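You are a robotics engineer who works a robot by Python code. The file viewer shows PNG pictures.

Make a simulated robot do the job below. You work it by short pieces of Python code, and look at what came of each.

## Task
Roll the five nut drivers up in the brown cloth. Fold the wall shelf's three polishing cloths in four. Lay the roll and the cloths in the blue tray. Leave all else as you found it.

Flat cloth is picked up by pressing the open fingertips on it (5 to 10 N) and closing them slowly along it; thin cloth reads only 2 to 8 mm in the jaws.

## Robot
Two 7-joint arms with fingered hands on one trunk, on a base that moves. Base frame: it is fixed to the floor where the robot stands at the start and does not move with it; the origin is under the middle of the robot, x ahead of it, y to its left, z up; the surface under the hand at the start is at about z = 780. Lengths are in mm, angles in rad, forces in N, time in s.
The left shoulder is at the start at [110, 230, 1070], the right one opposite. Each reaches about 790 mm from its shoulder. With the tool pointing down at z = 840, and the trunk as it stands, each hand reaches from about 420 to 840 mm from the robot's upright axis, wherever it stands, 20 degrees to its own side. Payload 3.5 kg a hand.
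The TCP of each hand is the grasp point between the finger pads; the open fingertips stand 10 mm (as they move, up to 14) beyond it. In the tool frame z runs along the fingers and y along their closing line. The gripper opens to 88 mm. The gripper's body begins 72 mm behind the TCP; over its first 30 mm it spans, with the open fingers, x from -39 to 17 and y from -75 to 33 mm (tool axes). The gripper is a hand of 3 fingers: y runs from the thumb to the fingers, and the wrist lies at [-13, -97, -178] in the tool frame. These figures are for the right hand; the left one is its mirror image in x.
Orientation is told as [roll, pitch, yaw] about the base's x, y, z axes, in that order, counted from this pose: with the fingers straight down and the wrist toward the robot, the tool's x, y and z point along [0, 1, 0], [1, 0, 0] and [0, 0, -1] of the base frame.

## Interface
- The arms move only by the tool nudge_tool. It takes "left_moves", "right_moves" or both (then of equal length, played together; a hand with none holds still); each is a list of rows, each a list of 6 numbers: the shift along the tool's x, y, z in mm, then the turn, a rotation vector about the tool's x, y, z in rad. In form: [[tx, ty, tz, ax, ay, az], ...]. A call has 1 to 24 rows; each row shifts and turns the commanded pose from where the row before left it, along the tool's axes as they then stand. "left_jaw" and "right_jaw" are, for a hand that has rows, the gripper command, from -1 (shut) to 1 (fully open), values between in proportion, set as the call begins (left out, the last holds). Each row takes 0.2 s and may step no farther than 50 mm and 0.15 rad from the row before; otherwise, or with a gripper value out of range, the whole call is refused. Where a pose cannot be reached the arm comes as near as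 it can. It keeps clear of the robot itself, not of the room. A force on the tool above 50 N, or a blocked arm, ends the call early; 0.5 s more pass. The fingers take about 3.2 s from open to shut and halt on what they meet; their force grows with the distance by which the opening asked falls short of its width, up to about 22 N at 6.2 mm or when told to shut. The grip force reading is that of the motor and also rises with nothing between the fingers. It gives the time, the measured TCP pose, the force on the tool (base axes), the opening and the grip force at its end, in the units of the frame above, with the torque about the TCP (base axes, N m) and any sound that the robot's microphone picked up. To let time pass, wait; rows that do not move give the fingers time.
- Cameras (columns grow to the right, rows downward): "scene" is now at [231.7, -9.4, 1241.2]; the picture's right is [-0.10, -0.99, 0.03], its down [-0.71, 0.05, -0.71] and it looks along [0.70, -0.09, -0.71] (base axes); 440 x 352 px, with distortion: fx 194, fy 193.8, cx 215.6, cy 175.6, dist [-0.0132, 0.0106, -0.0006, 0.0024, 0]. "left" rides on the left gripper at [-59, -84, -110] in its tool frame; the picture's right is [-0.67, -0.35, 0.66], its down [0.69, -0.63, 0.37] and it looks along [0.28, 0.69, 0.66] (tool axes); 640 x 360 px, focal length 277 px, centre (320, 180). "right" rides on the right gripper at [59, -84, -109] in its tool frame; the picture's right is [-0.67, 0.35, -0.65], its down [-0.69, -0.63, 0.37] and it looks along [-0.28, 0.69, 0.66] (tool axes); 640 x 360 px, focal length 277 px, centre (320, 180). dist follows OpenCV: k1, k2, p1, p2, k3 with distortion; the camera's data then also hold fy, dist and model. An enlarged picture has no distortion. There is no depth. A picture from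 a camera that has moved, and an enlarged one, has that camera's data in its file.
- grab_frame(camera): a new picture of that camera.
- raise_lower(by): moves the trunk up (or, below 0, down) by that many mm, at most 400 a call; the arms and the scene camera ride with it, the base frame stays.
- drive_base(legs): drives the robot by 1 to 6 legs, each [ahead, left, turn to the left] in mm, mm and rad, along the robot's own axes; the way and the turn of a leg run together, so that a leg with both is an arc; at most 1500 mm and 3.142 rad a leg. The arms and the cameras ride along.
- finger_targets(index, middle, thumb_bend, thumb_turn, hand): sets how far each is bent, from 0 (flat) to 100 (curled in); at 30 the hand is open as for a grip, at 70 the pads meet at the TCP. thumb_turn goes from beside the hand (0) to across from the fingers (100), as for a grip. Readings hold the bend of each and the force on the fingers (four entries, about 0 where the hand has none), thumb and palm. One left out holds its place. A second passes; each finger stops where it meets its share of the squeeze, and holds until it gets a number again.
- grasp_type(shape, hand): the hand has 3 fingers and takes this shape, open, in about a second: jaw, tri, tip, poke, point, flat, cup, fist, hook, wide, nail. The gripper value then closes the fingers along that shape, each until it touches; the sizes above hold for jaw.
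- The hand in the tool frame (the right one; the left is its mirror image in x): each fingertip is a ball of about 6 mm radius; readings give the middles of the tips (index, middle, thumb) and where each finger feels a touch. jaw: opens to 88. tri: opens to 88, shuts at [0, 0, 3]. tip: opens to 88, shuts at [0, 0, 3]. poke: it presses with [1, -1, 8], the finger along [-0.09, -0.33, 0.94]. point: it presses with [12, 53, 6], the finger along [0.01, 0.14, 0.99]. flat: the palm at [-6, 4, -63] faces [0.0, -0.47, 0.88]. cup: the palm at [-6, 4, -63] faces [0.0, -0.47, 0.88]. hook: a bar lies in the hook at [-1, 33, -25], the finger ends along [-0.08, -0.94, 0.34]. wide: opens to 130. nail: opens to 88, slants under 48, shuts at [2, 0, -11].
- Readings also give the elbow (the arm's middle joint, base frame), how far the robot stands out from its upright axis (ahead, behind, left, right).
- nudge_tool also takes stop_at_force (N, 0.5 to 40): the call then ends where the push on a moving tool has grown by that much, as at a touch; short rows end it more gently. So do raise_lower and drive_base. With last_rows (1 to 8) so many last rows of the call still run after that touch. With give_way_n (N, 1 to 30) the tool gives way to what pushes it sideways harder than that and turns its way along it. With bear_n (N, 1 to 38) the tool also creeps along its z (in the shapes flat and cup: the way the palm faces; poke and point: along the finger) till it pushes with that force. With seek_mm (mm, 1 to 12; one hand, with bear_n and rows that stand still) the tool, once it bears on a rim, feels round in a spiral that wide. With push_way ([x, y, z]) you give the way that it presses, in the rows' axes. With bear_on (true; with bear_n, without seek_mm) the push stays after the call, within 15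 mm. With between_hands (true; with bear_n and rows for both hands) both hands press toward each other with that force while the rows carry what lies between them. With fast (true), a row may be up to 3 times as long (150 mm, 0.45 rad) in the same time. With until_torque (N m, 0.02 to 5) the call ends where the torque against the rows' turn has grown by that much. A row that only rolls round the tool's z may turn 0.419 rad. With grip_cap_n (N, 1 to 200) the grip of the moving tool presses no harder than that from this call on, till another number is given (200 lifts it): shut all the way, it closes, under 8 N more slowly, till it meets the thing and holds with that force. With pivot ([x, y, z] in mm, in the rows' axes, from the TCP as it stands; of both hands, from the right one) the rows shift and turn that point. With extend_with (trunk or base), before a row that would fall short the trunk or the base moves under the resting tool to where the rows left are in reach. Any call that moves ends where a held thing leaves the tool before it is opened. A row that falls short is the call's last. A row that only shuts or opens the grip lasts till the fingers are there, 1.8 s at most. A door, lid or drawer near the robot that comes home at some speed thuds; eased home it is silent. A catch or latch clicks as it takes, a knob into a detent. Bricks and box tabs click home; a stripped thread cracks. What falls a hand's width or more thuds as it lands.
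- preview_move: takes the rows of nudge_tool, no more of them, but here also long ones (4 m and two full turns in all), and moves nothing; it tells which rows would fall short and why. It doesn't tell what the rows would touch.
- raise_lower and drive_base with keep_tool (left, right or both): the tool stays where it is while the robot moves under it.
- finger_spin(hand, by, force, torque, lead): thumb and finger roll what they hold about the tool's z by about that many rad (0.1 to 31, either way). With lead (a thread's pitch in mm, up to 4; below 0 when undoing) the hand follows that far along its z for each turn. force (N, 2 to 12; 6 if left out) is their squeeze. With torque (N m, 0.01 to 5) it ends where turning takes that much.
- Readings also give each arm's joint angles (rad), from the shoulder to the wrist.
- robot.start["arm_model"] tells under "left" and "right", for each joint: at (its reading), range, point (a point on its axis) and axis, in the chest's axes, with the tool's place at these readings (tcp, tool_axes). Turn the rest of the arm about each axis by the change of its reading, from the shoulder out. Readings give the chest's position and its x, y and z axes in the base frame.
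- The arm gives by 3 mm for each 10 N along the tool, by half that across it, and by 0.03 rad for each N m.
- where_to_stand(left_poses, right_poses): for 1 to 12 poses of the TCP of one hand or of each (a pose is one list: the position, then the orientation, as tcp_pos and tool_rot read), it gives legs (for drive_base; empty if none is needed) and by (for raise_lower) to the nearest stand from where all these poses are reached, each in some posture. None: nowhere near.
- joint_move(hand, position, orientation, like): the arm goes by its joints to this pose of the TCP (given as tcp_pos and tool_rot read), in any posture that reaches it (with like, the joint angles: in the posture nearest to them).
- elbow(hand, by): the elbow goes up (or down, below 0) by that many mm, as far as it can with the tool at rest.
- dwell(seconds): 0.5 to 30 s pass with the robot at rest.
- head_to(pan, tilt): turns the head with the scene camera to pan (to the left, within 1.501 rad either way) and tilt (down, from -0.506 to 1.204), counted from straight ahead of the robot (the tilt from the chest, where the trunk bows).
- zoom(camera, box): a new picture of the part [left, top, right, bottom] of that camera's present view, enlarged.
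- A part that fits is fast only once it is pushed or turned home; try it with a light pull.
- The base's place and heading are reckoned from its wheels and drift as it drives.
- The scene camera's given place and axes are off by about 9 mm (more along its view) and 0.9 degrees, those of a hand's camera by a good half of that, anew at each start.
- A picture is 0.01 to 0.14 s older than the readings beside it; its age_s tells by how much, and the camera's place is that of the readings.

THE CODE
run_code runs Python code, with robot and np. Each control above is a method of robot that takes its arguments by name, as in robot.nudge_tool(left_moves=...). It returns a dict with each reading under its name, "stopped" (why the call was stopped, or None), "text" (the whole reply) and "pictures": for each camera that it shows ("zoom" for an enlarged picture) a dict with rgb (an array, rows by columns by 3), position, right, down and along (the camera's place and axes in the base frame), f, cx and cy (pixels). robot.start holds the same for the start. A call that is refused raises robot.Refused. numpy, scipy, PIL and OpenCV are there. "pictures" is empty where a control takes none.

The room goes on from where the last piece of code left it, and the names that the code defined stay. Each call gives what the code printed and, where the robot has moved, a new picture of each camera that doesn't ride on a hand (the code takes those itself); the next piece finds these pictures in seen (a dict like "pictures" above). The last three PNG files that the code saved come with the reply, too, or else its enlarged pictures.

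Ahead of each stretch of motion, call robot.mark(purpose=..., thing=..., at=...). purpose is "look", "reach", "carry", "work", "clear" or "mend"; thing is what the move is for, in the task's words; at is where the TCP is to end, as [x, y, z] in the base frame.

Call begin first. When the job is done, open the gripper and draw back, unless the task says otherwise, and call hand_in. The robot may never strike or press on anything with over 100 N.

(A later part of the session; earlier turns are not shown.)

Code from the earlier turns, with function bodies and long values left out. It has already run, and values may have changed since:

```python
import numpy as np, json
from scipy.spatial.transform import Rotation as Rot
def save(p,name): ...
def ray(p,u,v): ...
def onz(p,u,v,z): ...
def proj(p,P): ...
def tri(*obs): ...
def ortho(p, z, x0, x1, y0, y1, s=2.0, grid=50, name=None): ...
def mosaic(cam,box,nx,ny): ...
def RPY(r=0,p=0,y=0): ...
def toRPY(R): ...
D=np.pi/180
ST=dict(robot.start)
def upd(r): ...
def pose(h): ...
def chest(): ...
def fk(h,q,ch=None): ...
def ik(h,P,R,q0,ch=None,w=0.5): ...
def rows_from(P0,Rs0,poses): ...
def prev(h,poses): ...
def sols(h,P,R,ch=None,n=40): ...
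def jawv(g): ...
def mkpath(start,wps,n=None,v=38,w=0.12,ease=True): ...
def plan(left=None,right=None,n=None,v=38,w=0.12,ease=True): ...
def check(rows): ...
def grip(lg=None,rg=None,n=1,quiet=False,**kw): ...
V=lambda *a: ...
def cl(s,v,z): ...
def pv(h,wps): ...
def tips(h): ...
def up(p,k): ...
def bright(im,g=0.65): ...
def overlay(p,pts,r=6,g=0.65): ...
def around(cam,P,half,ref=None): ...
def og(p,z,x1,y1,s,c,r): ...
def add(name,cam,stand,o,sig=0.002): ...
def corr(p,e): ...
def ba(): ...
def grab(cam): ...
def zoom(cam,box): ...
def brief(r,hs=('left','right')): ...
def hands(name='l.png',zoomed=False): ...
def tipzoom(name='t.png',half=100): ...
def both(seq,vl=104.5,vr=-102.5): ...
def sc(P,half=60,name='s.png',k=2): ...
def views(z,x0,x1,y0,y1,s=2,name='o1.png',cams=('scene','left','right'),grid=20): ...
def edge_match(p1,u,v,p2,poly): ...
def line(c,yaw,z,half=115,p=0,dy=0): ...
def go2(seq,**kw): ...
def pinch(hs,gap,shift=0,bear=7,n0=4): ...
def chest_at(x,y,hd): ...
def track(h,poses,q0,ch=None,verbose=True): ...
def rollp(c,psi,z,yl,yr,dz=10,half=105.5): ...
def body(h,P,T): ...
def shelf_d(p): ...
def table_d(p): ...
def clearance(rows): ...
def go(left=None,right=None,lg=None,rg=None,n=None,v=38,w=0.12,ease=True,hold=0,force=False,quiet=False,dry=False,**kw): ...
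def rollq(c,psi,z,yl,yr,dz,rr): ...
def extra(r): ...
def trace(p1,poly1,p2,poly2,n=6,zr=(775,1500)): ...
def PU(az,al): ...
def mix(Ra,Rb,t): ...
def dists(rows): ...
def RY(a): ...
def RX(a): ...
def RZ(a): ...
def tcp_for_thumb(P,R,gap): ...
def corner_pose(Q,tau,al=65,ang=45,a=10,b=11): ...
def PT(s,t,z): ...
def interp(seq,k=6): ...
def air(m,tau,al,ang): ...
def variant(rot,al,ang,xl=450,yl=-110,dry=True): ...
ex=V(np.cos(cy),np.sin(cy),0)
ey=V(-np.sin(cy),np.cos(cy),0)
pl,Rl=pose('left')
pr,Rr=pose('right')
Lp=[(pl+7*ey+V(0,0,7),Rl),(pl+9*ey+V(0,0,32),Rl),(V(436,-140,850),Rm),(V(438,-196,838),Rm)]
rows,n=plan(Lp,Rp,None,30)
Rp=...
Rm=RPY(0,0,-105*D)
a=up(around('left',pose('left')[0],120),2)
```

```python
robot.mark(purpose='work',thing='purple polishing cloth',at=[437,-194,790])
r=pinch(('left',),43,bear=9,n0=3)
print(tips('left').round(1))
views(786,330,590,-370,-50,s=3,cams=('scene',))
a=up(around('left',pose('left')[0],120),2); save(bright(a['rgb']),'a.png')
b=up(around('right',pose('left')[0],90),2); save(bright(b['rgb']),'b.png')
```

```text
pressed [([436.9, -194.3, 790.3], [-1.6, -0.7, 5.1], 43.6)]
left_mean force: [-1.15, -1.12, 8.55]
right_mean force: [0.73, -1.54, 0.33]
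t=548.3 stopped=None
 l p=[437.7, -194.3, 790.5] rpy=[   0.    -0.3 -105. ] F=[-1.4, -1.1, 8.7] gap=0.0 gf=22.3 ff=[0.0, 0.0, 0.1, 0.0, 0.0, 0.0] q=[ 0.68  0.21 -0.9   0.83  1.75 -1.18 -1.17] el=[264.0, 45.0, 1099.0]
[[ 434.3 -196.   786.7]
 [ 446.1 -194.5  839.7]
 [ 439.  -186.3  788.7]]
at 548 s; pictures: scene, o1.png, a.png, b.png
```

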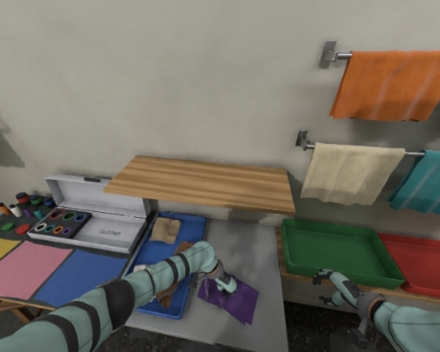

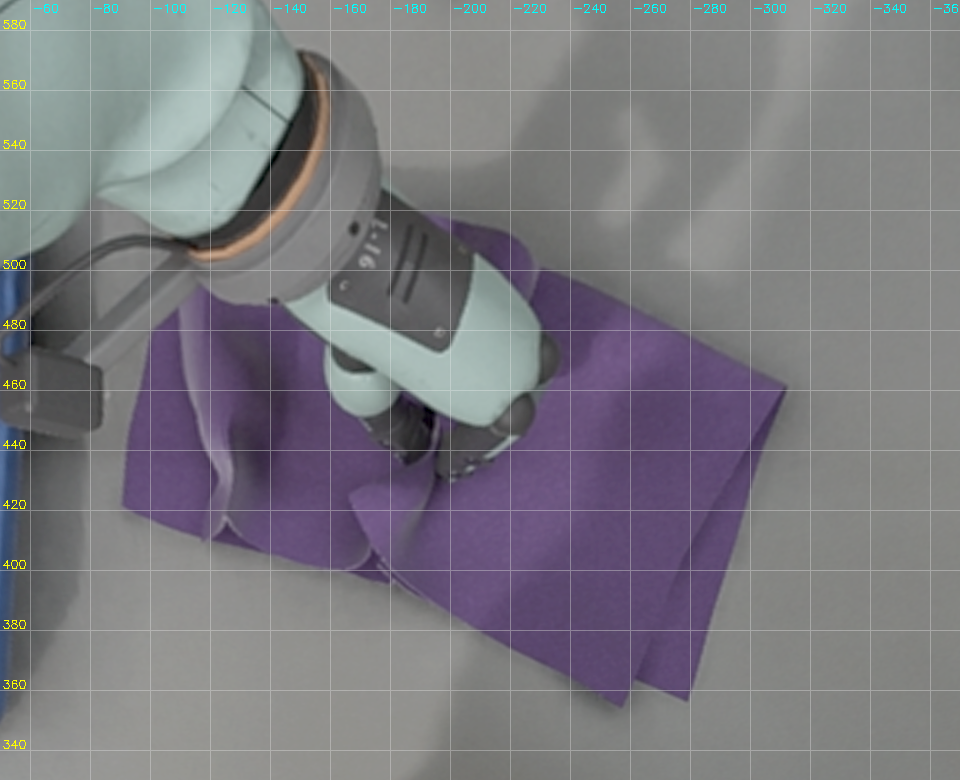

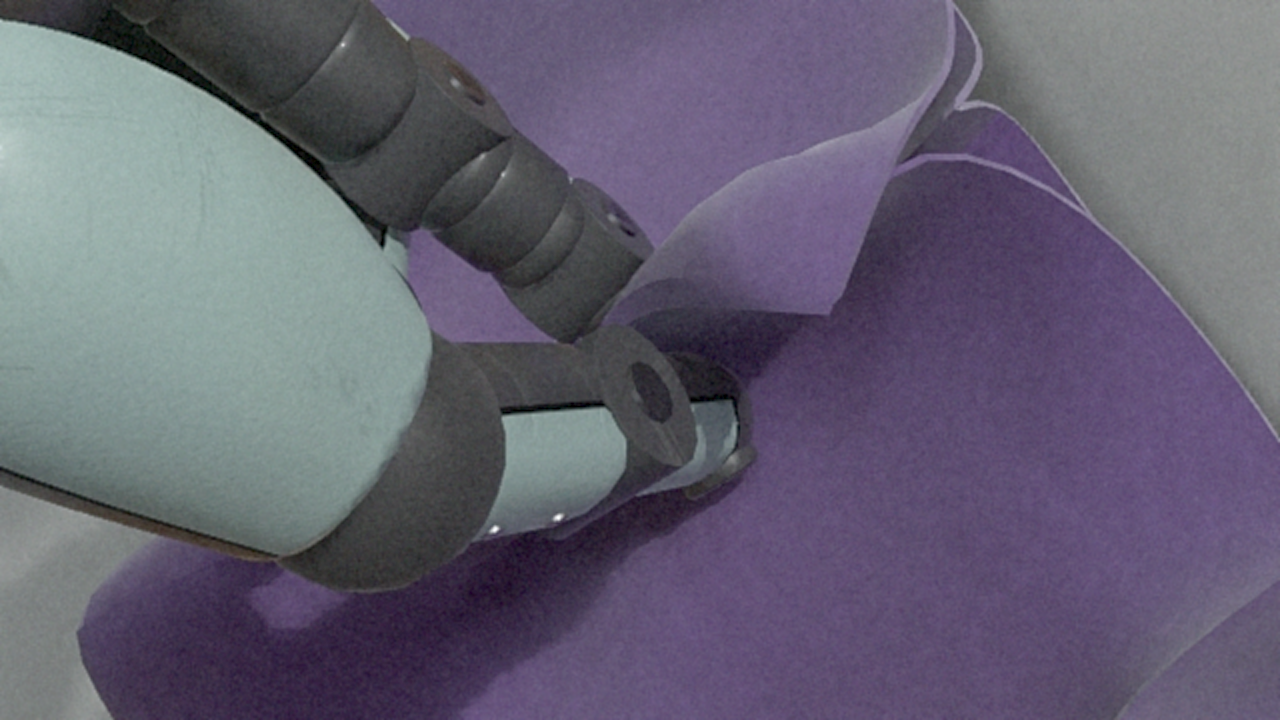

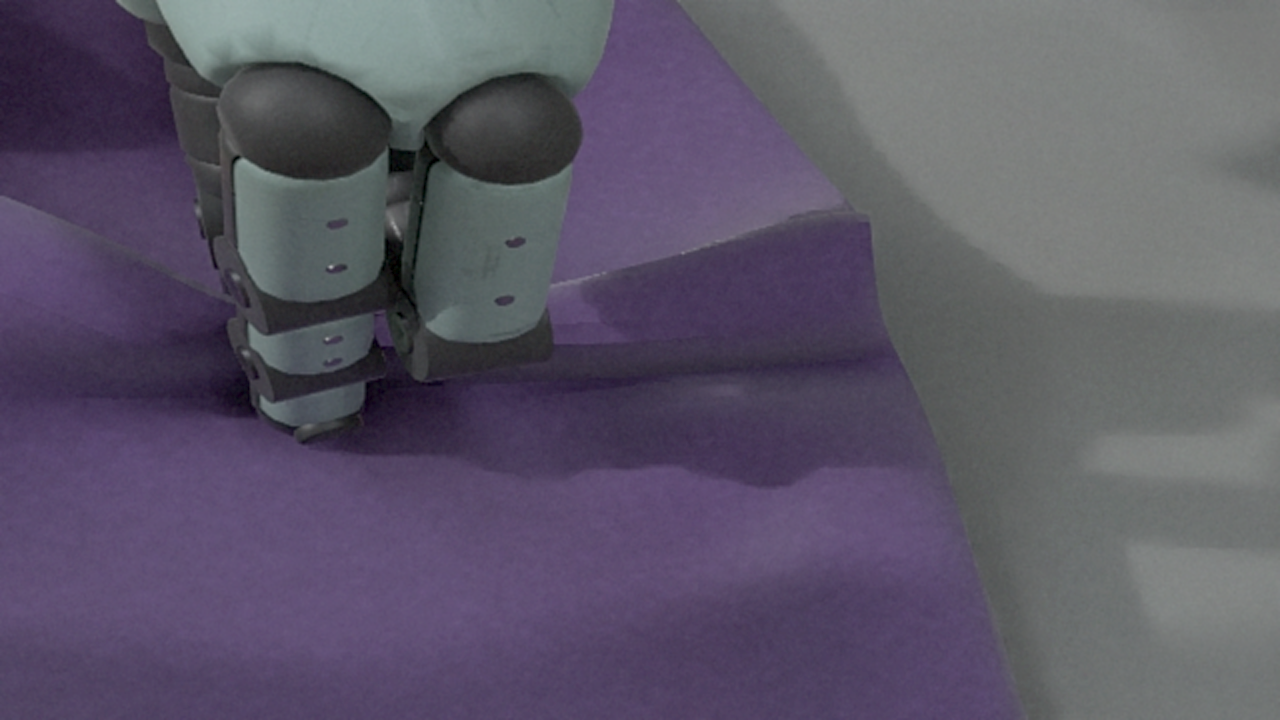

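```python
robot.mark(purpose='work',thing='purple polishing cloth',at=[438,-194,930])
pl,Rl=pose('left')
r=go(left=[(V(437.7,-194.3,835),Rl)],n=5)
views(786,330,590,-370,-50,s=3,cams=('scene',))
a=up(around('left',pose('left')[0]+V(0,0,-15),150),2); save(bright(a['rgb']),'a.png')
b=up(around('right',pose('left')[0]+V(0,0,-15),110),2); save(bright(b['rgb']),'b.png')
```

```text
t=549.7 stopped=None
 l p=[437.2, -193.7, 832.4] rpy=[  -0.1   -0.2 -104.9] F=[-0.8, -1.8, 0.4] gap=0.0 gf=21.8 ff=[0.0, 0.0, 0.0, 0.0, 0.1, 0.0] q=[ 0.68  0.32 -0.92  1.08  1.74 -1.24 -0.96] el=[267.0, 76.0, 1105.0]
at 550 s; pictures: scene, o1.png, a.png, b.png
```

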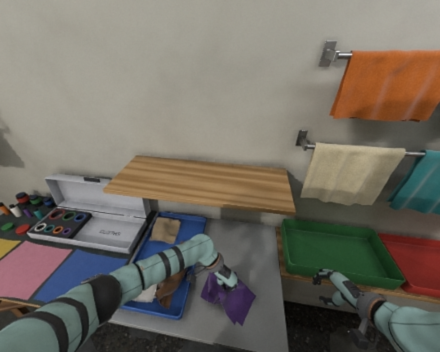

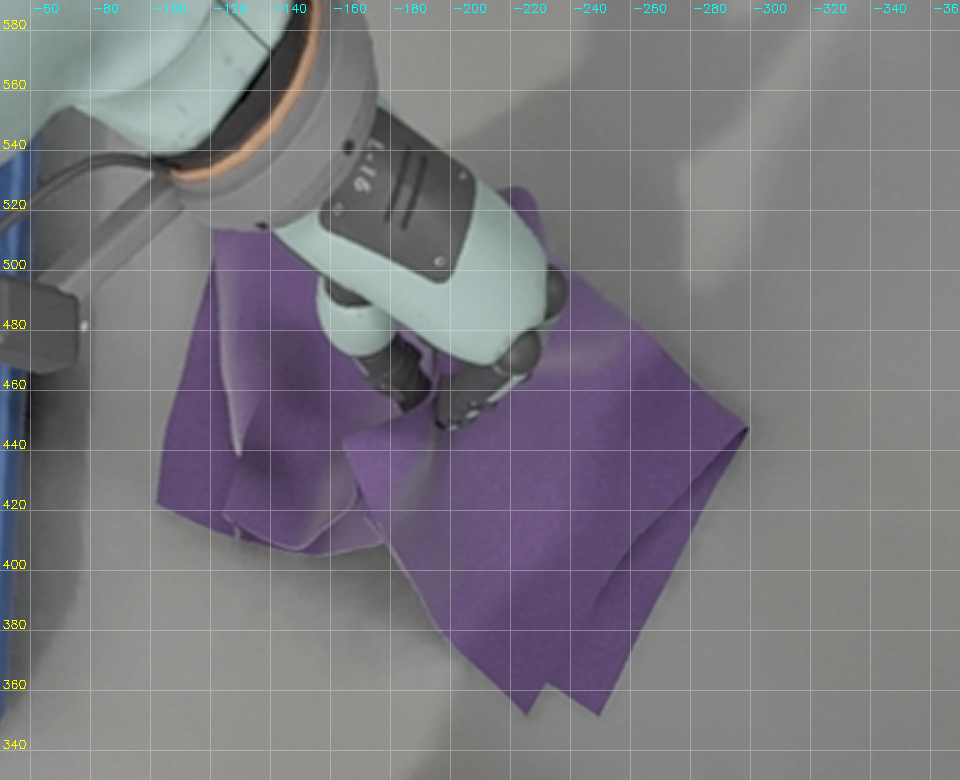

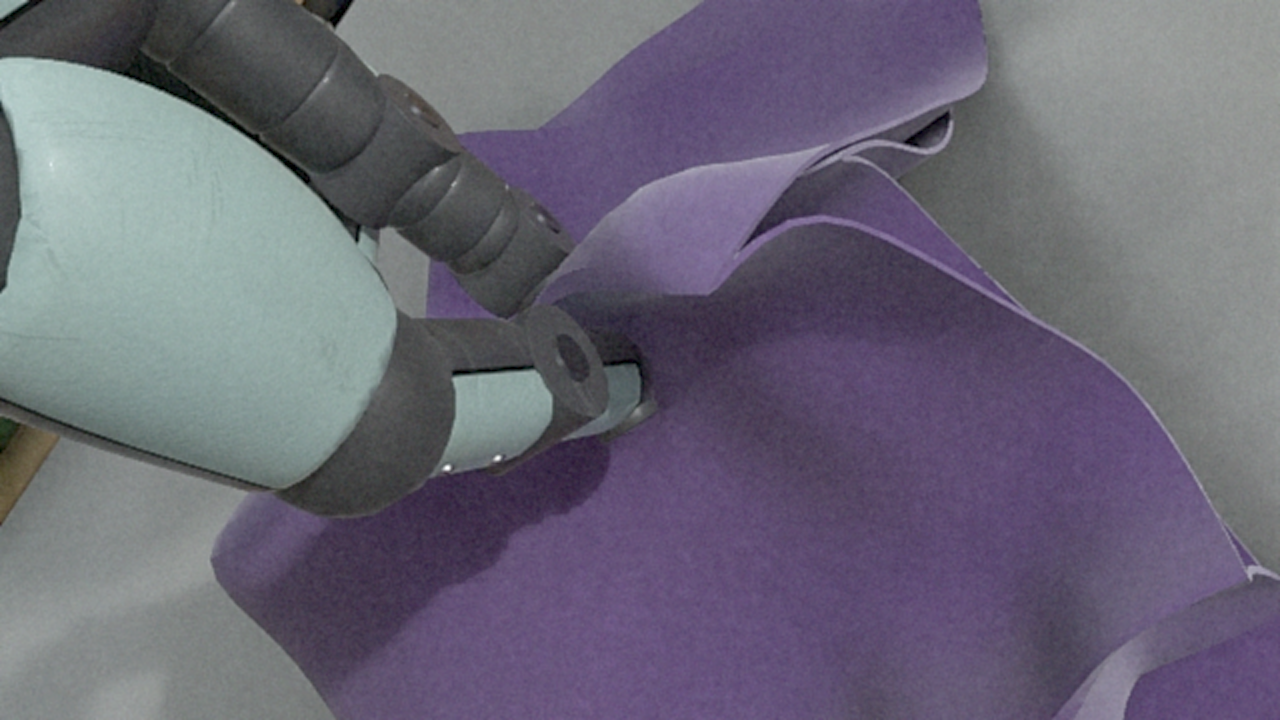

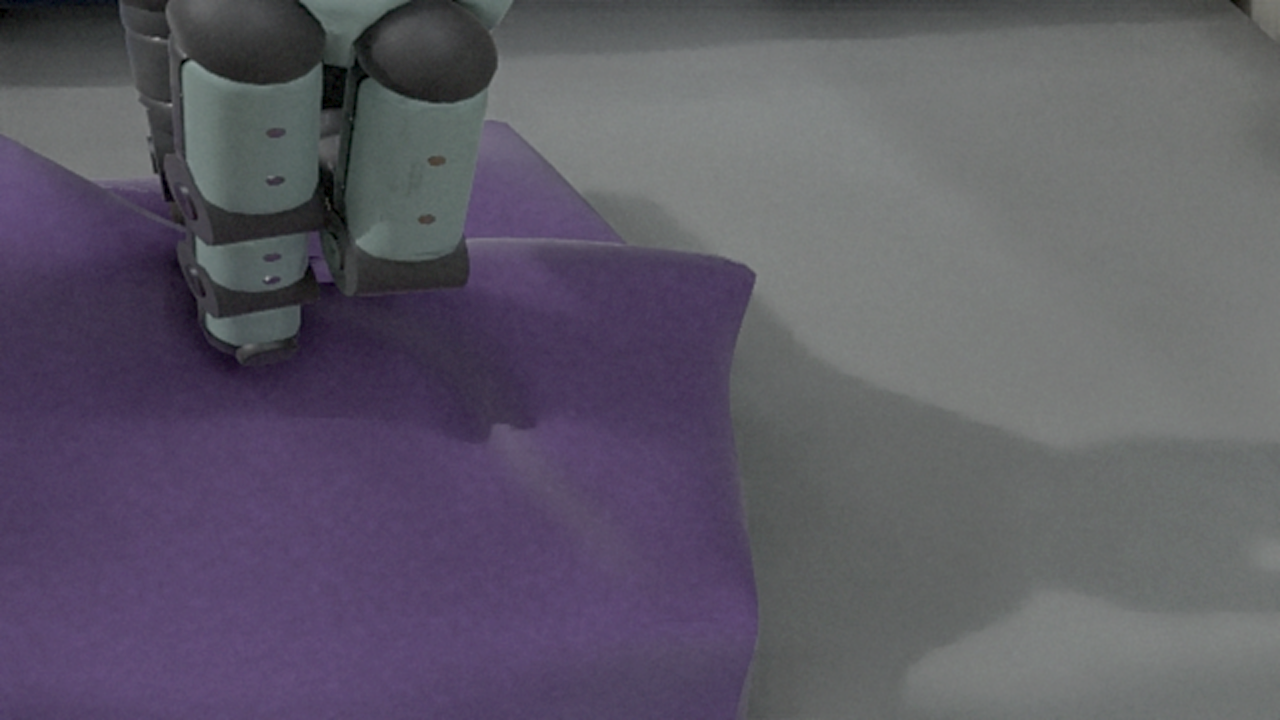

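```python
r=go(left=[(V(437.7,-194.3,935),Rl)],n=7)
z1=sc(V(440,-195,860),40,'s.png')
a=up(around('left',pose('left')[0]+V(0,0,-45),170),2); save(bright(a['rgb']),'a.png')
b=up(around('right',pose('left')[0]+V(0,0,-55),140),2); save(bright(b['rgb']),'b.png')
```

```text
t=551.6 stopped=None
 l p=[437.1, -194.3, 935.1] rpy=[  -0.1   -0.3 -104.9] F=[-1.7, -0.9, 0.8] gap=0.0 gf=21.3 ff=[0.0, 0.1, 0.0, 0.0, 0.1, 0.0] q=[ 0.77  0.49 -0.92  1.44  1.81 -1.36 -0.62] el=[288.0, 117.0, 1139.0]
at 553 s; pictures: scene, s.png, a.png, b.png
```

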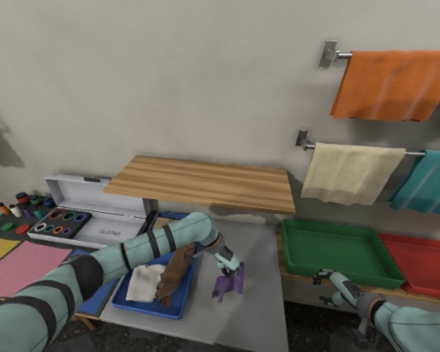

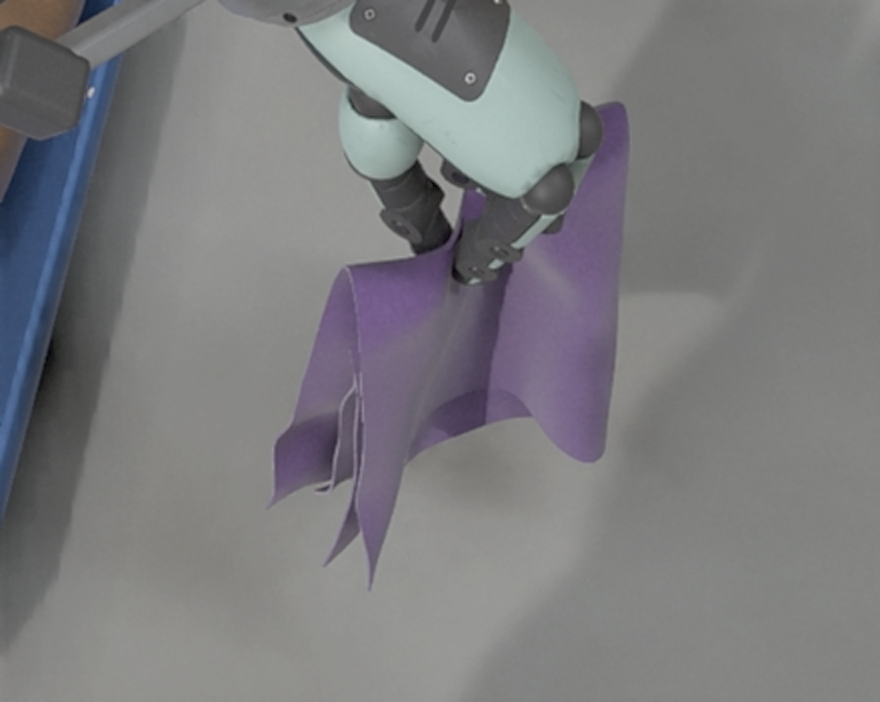

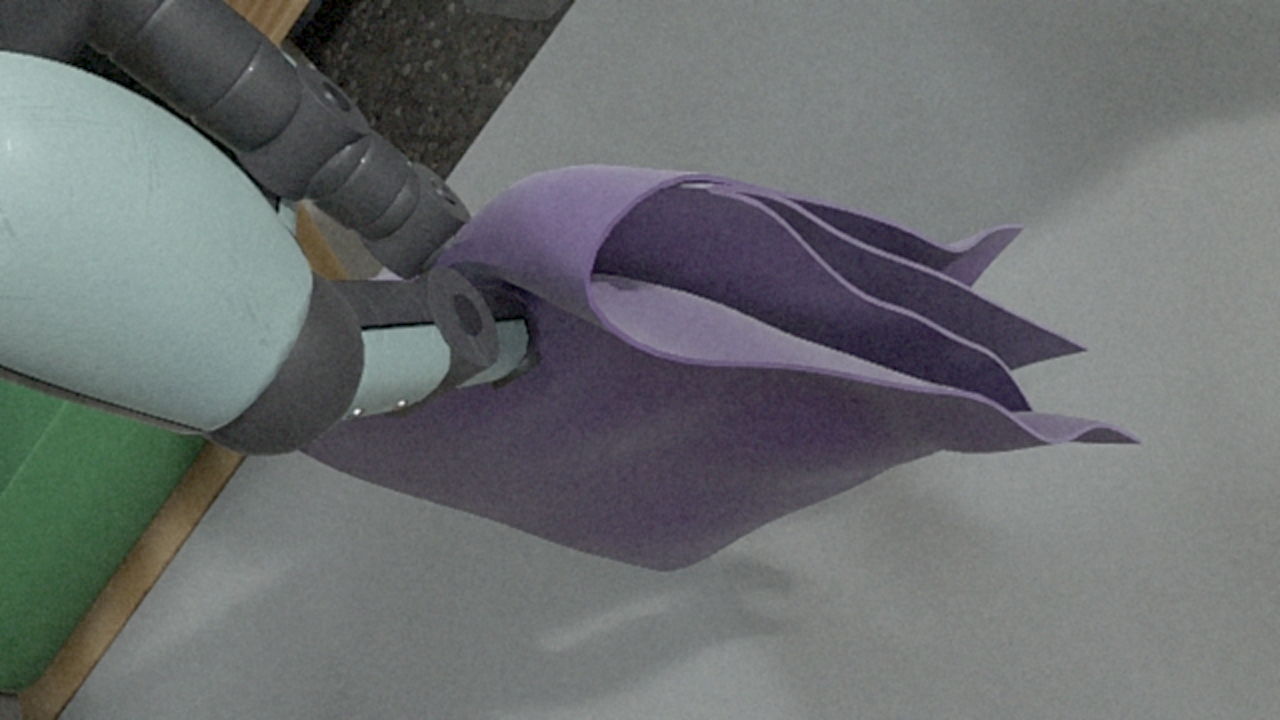

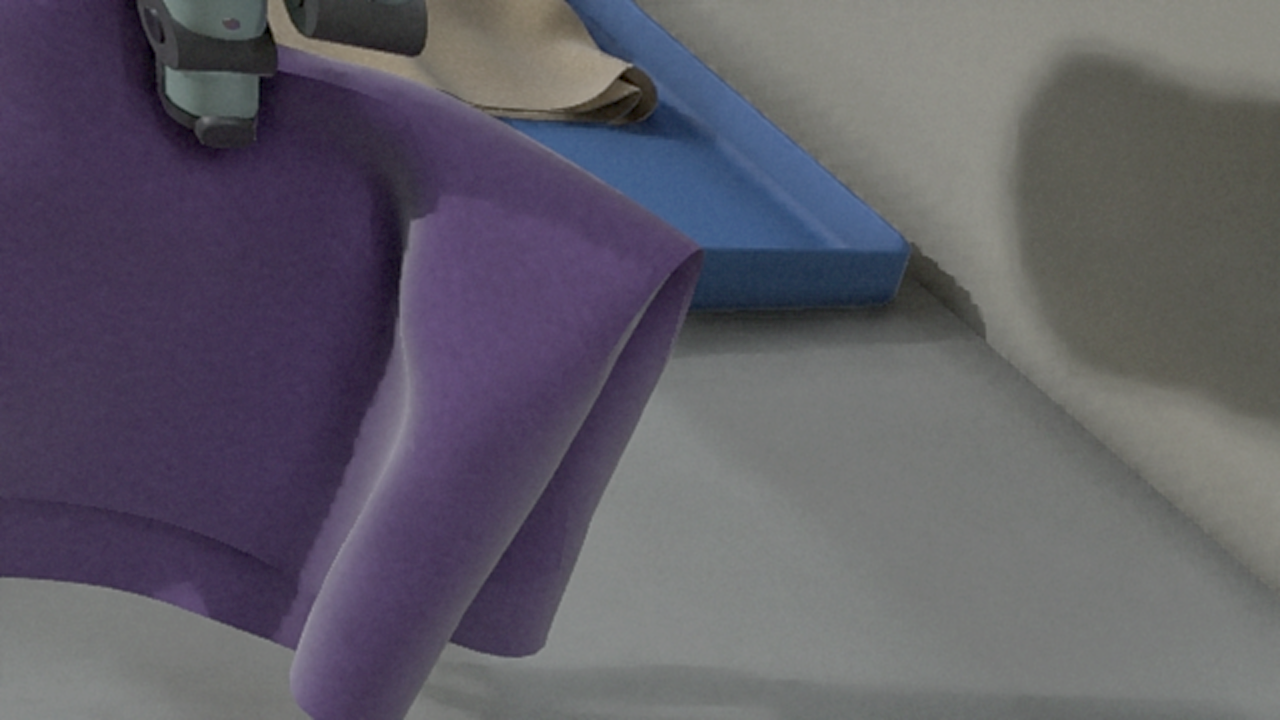

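```python
Ry=lambda p,y=-3: RZ(y)@RY(p)
print(RPY(0,10*D,0).round(2), RY(10).round(2))
pl,Rl=pose('left')
car=[(V(440,-120,960),RPY(0,0,-80*D)),(V(470,20,968),RPY(0,-4*D,-35*D)),(V(510,108,950),RPY(0,-8*D,-3*D))]
lay=[(V(528,112,912),RPY(0,-8*D,-3*D)),(V(580,111,855),RPY(0,0,-3*D)),(V(632,110,808),RPY(0,10*D,-3*D))]
try: print(go(left=car+lay,v=38,dry=True))
except Exception as e: print(e)
print(ST['chest position'],ST['trunk travel left (down, up)'])
views(790,340,800,-80,220,s=2,cams=('scene',))
```

```text
[[ 0.    0.98 -0.17]
 [ 1.    0.    0.  ]
 [ 0.   -0.17 -0.98]] [[ 0.98  0.    0.17]
 [ 0.    1.    0.  ]
 [-0.17  0.    0.98]]
PREVIEW: left hand would fall short: row 22 (row 22: the arm is stretched; short by 12.0 mm and 0.035 rad; the last pose is in reach with the trunk moved by -100.0 mm; with extend_with the robot looks for a place from which the rows are in reach)
left fingertips at the last pose, as now bent (base frame): [[636.0, 108.0, 805.0], [640.0, 118.0, 857.0], [625.0, 110.0, 808.0]] clearance (shelf,table,wall) {'left': (36, 69, 126)} rows 22
False
[1.6, -200.4, 1321.1] [-395.0, 59.0]
at 553 s; pictures: scene, o1.png
```

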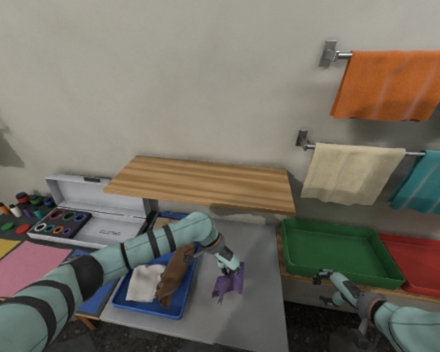

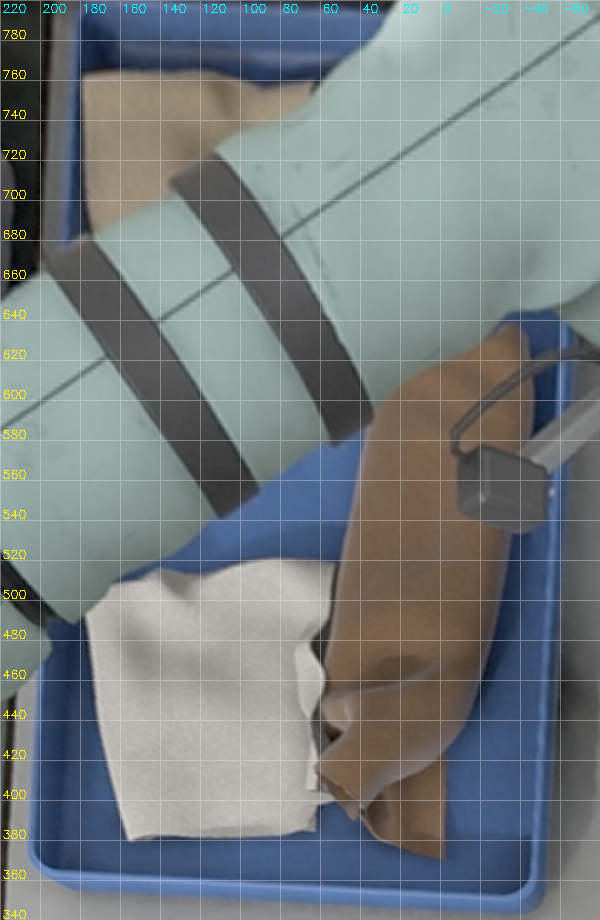

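```python
car=[(V(440,-130,958),RPY(0,0,-82*D)),(V(470,10,975),RPY(0,-4*D,-38*D)),(V(522,105,978),RPY(0,-8*D,-3*D))]
robot.mark(purpose='carry',thing='purple polishing cloth',at=[632,105,808])
go(left=car,v=30,dry=True)
r=go(left=car,v=30)
z1=sc(V(540,105,850),50,'s.png')
a=grab('left'); save(bright(up(a,2)['rgb']),'a.png')
b=up(around('right',pose('left')[0]+V(0,0,-90),90),2); save(bright(b['rgb']),'b.png')
```

```text
PREVIEW: every row is in reach clearance (shelf,table,wall) {'left': (36, 203, 258)} rows 17
t=556.5 stopped=None
 l p=[523.3, 105.3, 978.5] rpy=[ 0.  -8.4 -3.3] F=[-2.2, -1.3, 1.2] gap=0.0 gf=22.4 ff=[0.1, 0.0, 0.0, 0.0, 0.0, 0.0] q=[ 0.22  0.9  -0.37  1.85  0.79 -1.13  0.94] el=[147.0, 260.0, 1138.0]
at 557 s; pictures: scene, s.png, a.png, b.png
```

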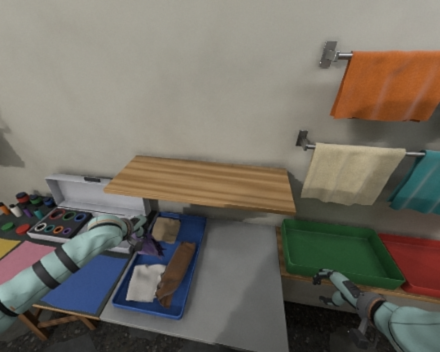

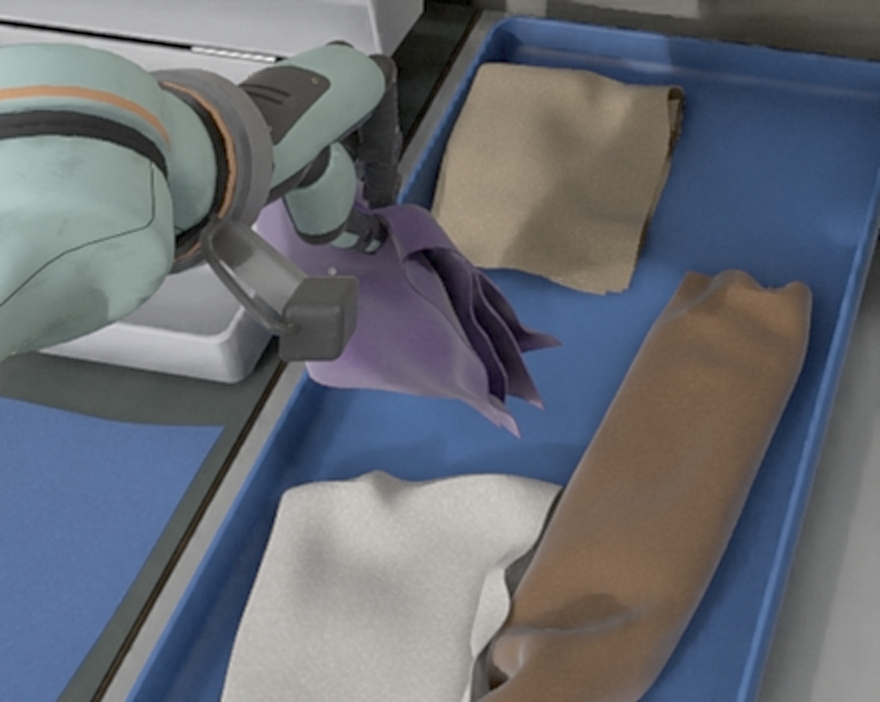

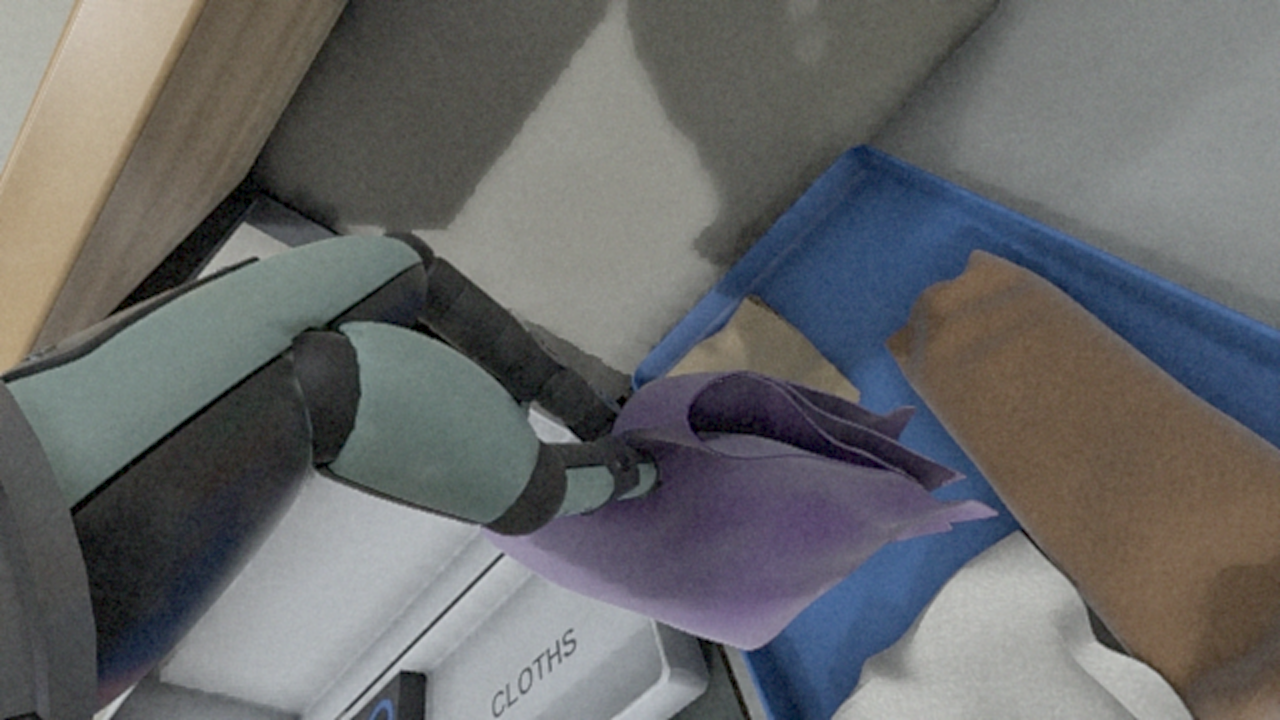

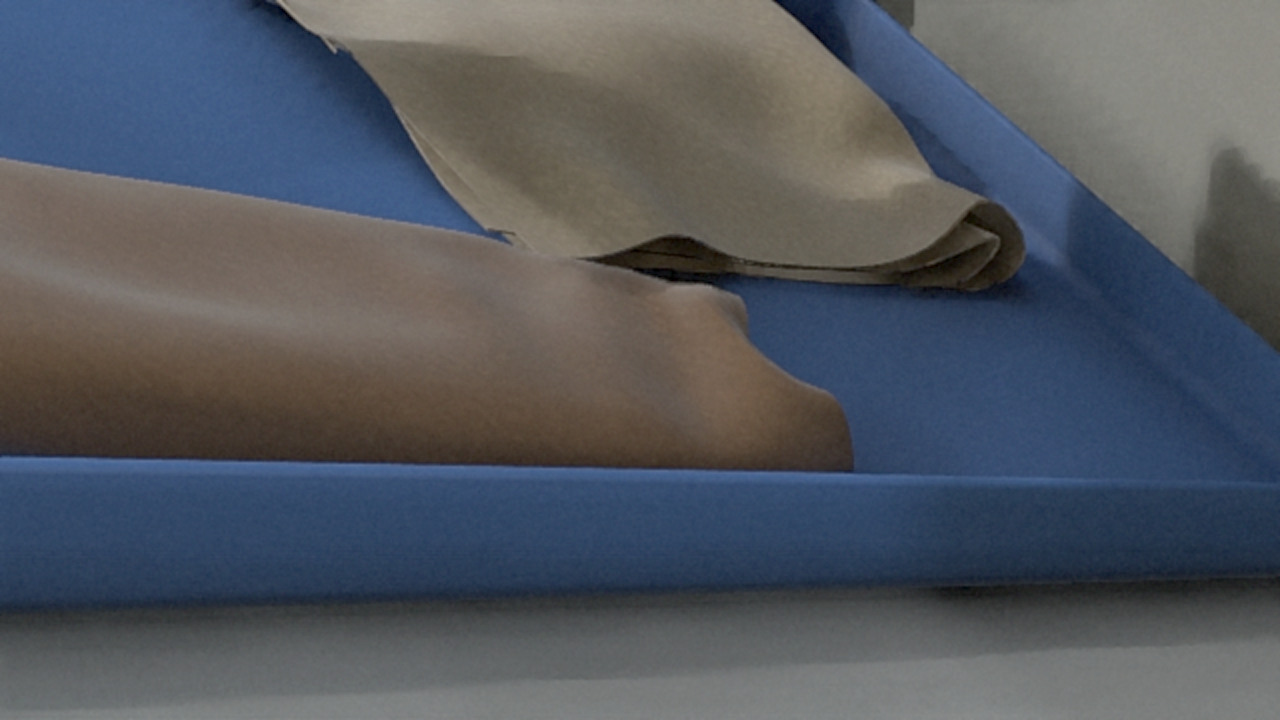

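```python
A=up(a,2)
for s_,l_ in (((520,437),(996,514)),((543,408),(962,478)),((561,343),(914,409)),((322,383),(755,648))):
    X,e=tri((z1,*s_),(A,*l_)); print(X.round(0),e)
for uv in ((285,490),(380,472),(480,476),(562,487),(437,262),(520,272),(628,291),(570,478),(640,345),(686,272)):
    print(uv,onz(z1,*uv,790).round(0))
```

```text
[497.  52. 868.] [0.1, 0.1]
[518.  51. 855.] [0.3, 0.3]
[534.  44. 881.] [0.5, 0.5]
[517. 152. 860.] [2.1, 2.1]
(285, 490) [502. 179. 790.]
(380, 472) [516. 139. 790.]
(480, 476) [519.  92. 790.]
(562, 487) [518.  52. 790.]
(437, 262) [629. 155. 790.]
(520, 272) [628. 110. 790.]
(628, 291) [623.  51. 790.]
(570, 478) [523.  50. 790.]
(640, 345) [594.  36. 790.]
(686, 272) [637.  24. 790.]
at 557 s; pictures: none, as the robot has not moved
```

```python
r=upd(robot.raise_lower(by=-60)); print(brief(r)); print(extra(r))
lay=[(V(534,117,903),RPY(0,-8*D,-3*D)),(V(578,117,858),RPY(0,-2*D,-3*D)),(V(612,116,828),RPY(0,5*D,-3*D)),(V(630,116,813),RPY(0,10*D,-3*D))]
ok=go(left=lay,v=18,dry=True)
print(go(left=lay+[(V(652,116,812),RPY(0,20*D,-3*D))],v=18,dry=True))
```

```text
t=557.9 stopped=None
 l p=[523.1, 105.2, 919.4] rpy=[-0.1 -8.2 -3.1] F=[-1.3, -1.4, 1.1] gap=0.0 gf=21.8 ff=[0.0, 0.0, 0.1, 0.0, 0.0, 0.1] q=[ 0.2   0.86 -0.29  1.89  0.8  -1.19  0.91] el=[145.0, 253.0, 1064.0]
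 r p=[399.5, -439.7, 921.1] rpy=[ 15.  -15.2   9.9] F=[0.9, -1.0, -0.5] gap=25.5 gf=0.1 ff=[0.0, 0.0, 0.1, 0.0, 0.0, 0.0] q=[ 1.24  1.33 -2.06  2.21  2.4   0.8  -0.97] el=[204.0, -702.0, 1272.0]

PREVIEW: every row is in reach clearance (shelf,table,wall) {'left': (42, 74, 128)} rows 11
PREVIEW: left hand would fall short: row 12, 13 (row 12: the arm is stretched; short by 4.0 mm and 0.035 rad; the last pose is in reach with the trunk moved by -100.0 mm; with extend_with the robot looks for a place from which the rows are in reach)
left fingertips at the last pose, as now bent (base frame): [[653.0, 114.0, 807.0], [668.0, 123.0, 858.0], [644.0, 115.0, 812.0]] clearance (shelf,table,wall) {'left': (27, 67, 96)} rows 13
False
at 558 s; pictures: scene
```

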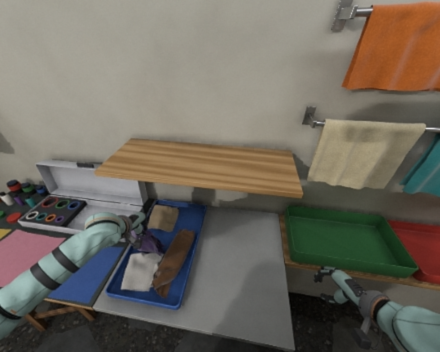

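```python
r=go(left=lay,v=18)
z1=sc(V(580,110,800),48,'s.png')
a=grab('left'); save(bright(up(a,2)['rgb']),'a.png')
views(790,480,700,10,210,s=3,cams=('scene','left'))
```

```text
t=560.9 stopped=None
 l p=[630.7, 115.4, 811.2] rpy=[ 0.2 10.1 -3.2] F=[-2.2, -1.4, 1.3] gap=0.0 gf=22.6 ff=[0.0, 0.1, 0.1, 0.0, 0.0, 0.0] q=[ 0.74  0.58 -0.5   0.79  1.05 -1.03  0.39] el=[290.0, 149.0, 1086.0]
at 561 s; pictures: scene, s.png, a.png, o1.png
```

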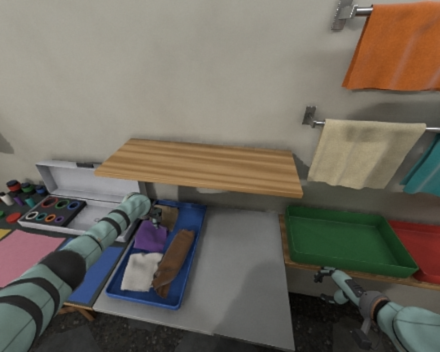

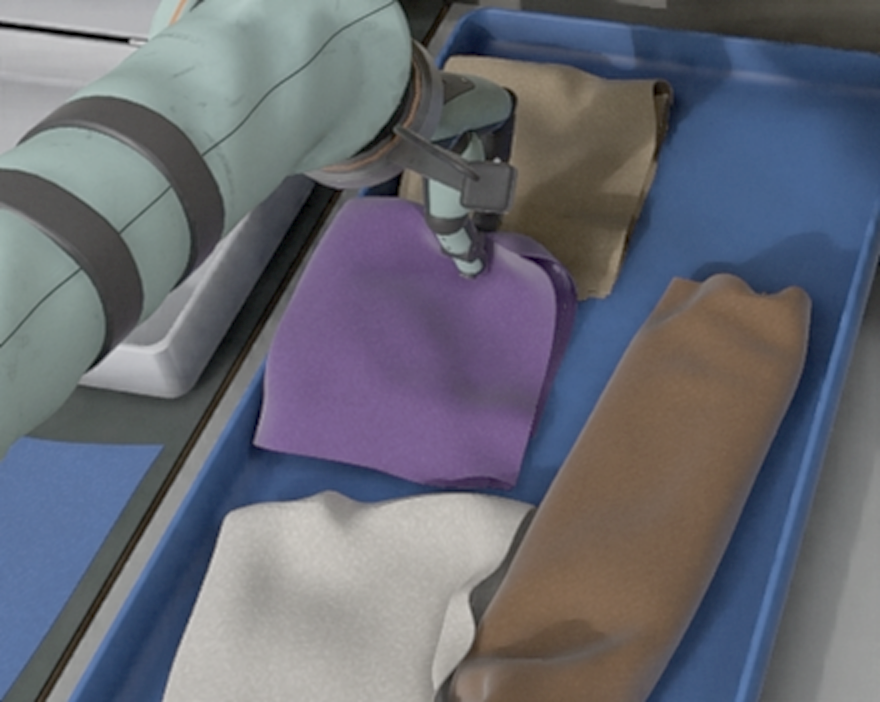

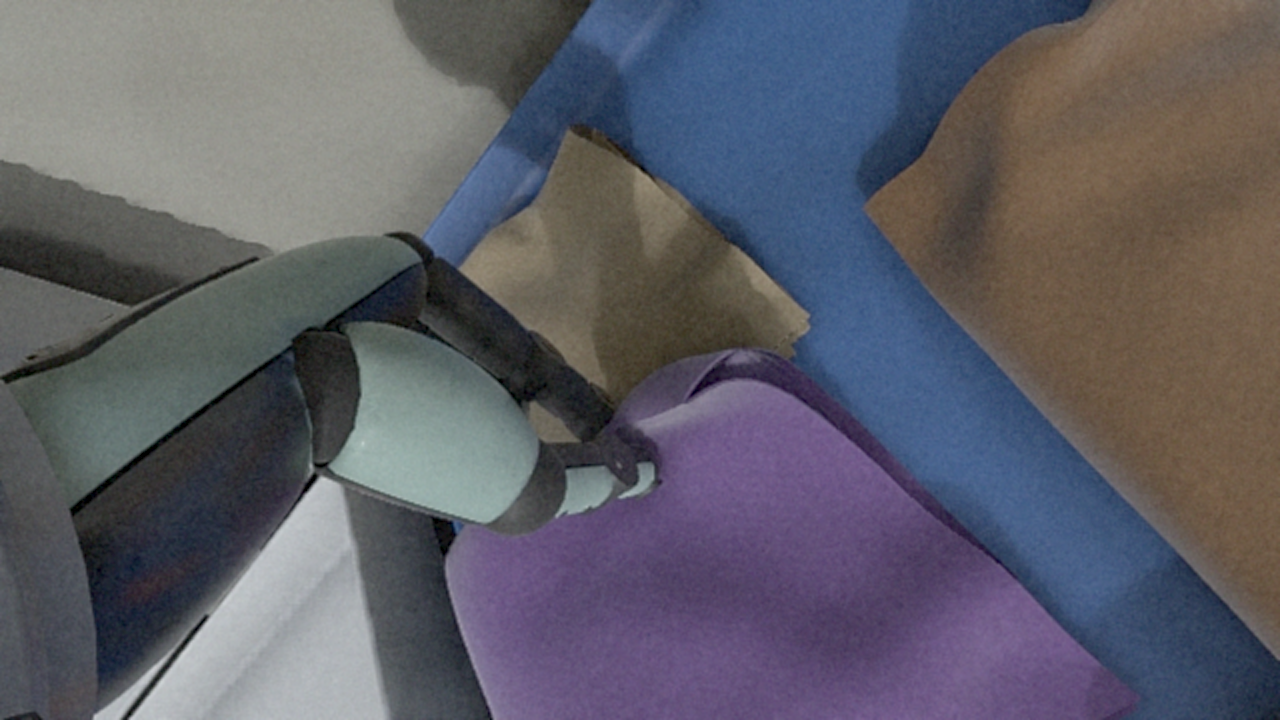

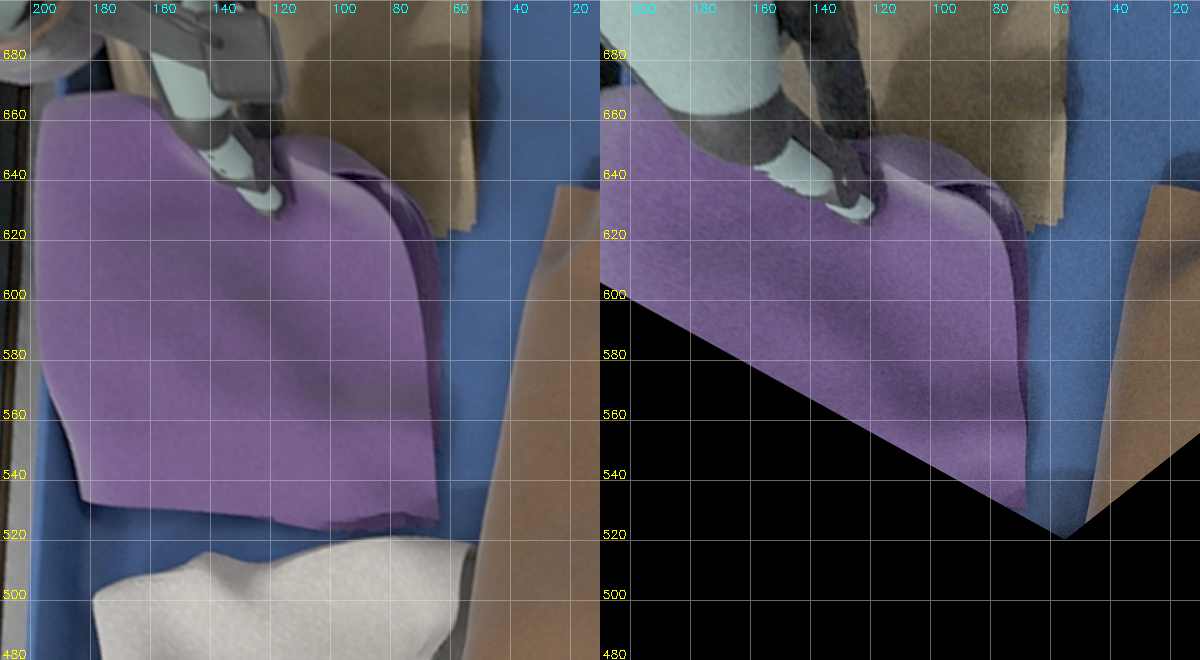

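```python
r=go(left=[(V(634,108,806),RPY(0,12*D,-5*D))],n=3)
robot.mark(purpose='clear',thing='purple polishing cloth',at=[646,108,812])
r=go(left=[(V(642,108,810),RPY(0,12*D,-5*D))],lg=22,n=4,ease=False,hold=1)
print(tips('left').round(0))
z1=sc(V(600,110,800),40,'s.png')
a=up(around('left',pose('left')[0],150),2); save(bright(a['rgb']),'a.png')
b=up(around('right',pose('left')[0]+V(-20,0,0),60),2); save(bright(b['rgb']),'b.png')
```

```text
t=561.7 stopped=None
 l p=[634.2, 108.2, 806.5] rpy=[-0.1 12.  -4.7] F=[-1.1, -0.1, 0.7] gap=0.0 gf=21.7 ff=[0.0, 0.1, 0.1, 0.1, 0.1, 0.0] q=[ 0.8   0.53 -0.5   0.68  1.08 -1.03  0.3 ] el=[302.0, 134.1, 1093.0]
t=562.8 stopped=None
 l p=[642.0, 107.9, 809.8] rpy=[-0.1 12.1 -5.2] F=[-1.4, -1.3, 0.2] gap=22.9 gf=0.0 ff=[0.0, 0.1, 0.0, 0.0, 0.0, 0.0] q=[ 0.84  0.51 -0.49  0.59  1.1  -1.01  0.24] el=[312.0, 124.0, 1101.0]
[[658. 106. 804.]
 [648. 116. 850.]
 [625. 110. 812.]]
at 563 s; pictures: scene, s.png, a.png, b.png
```

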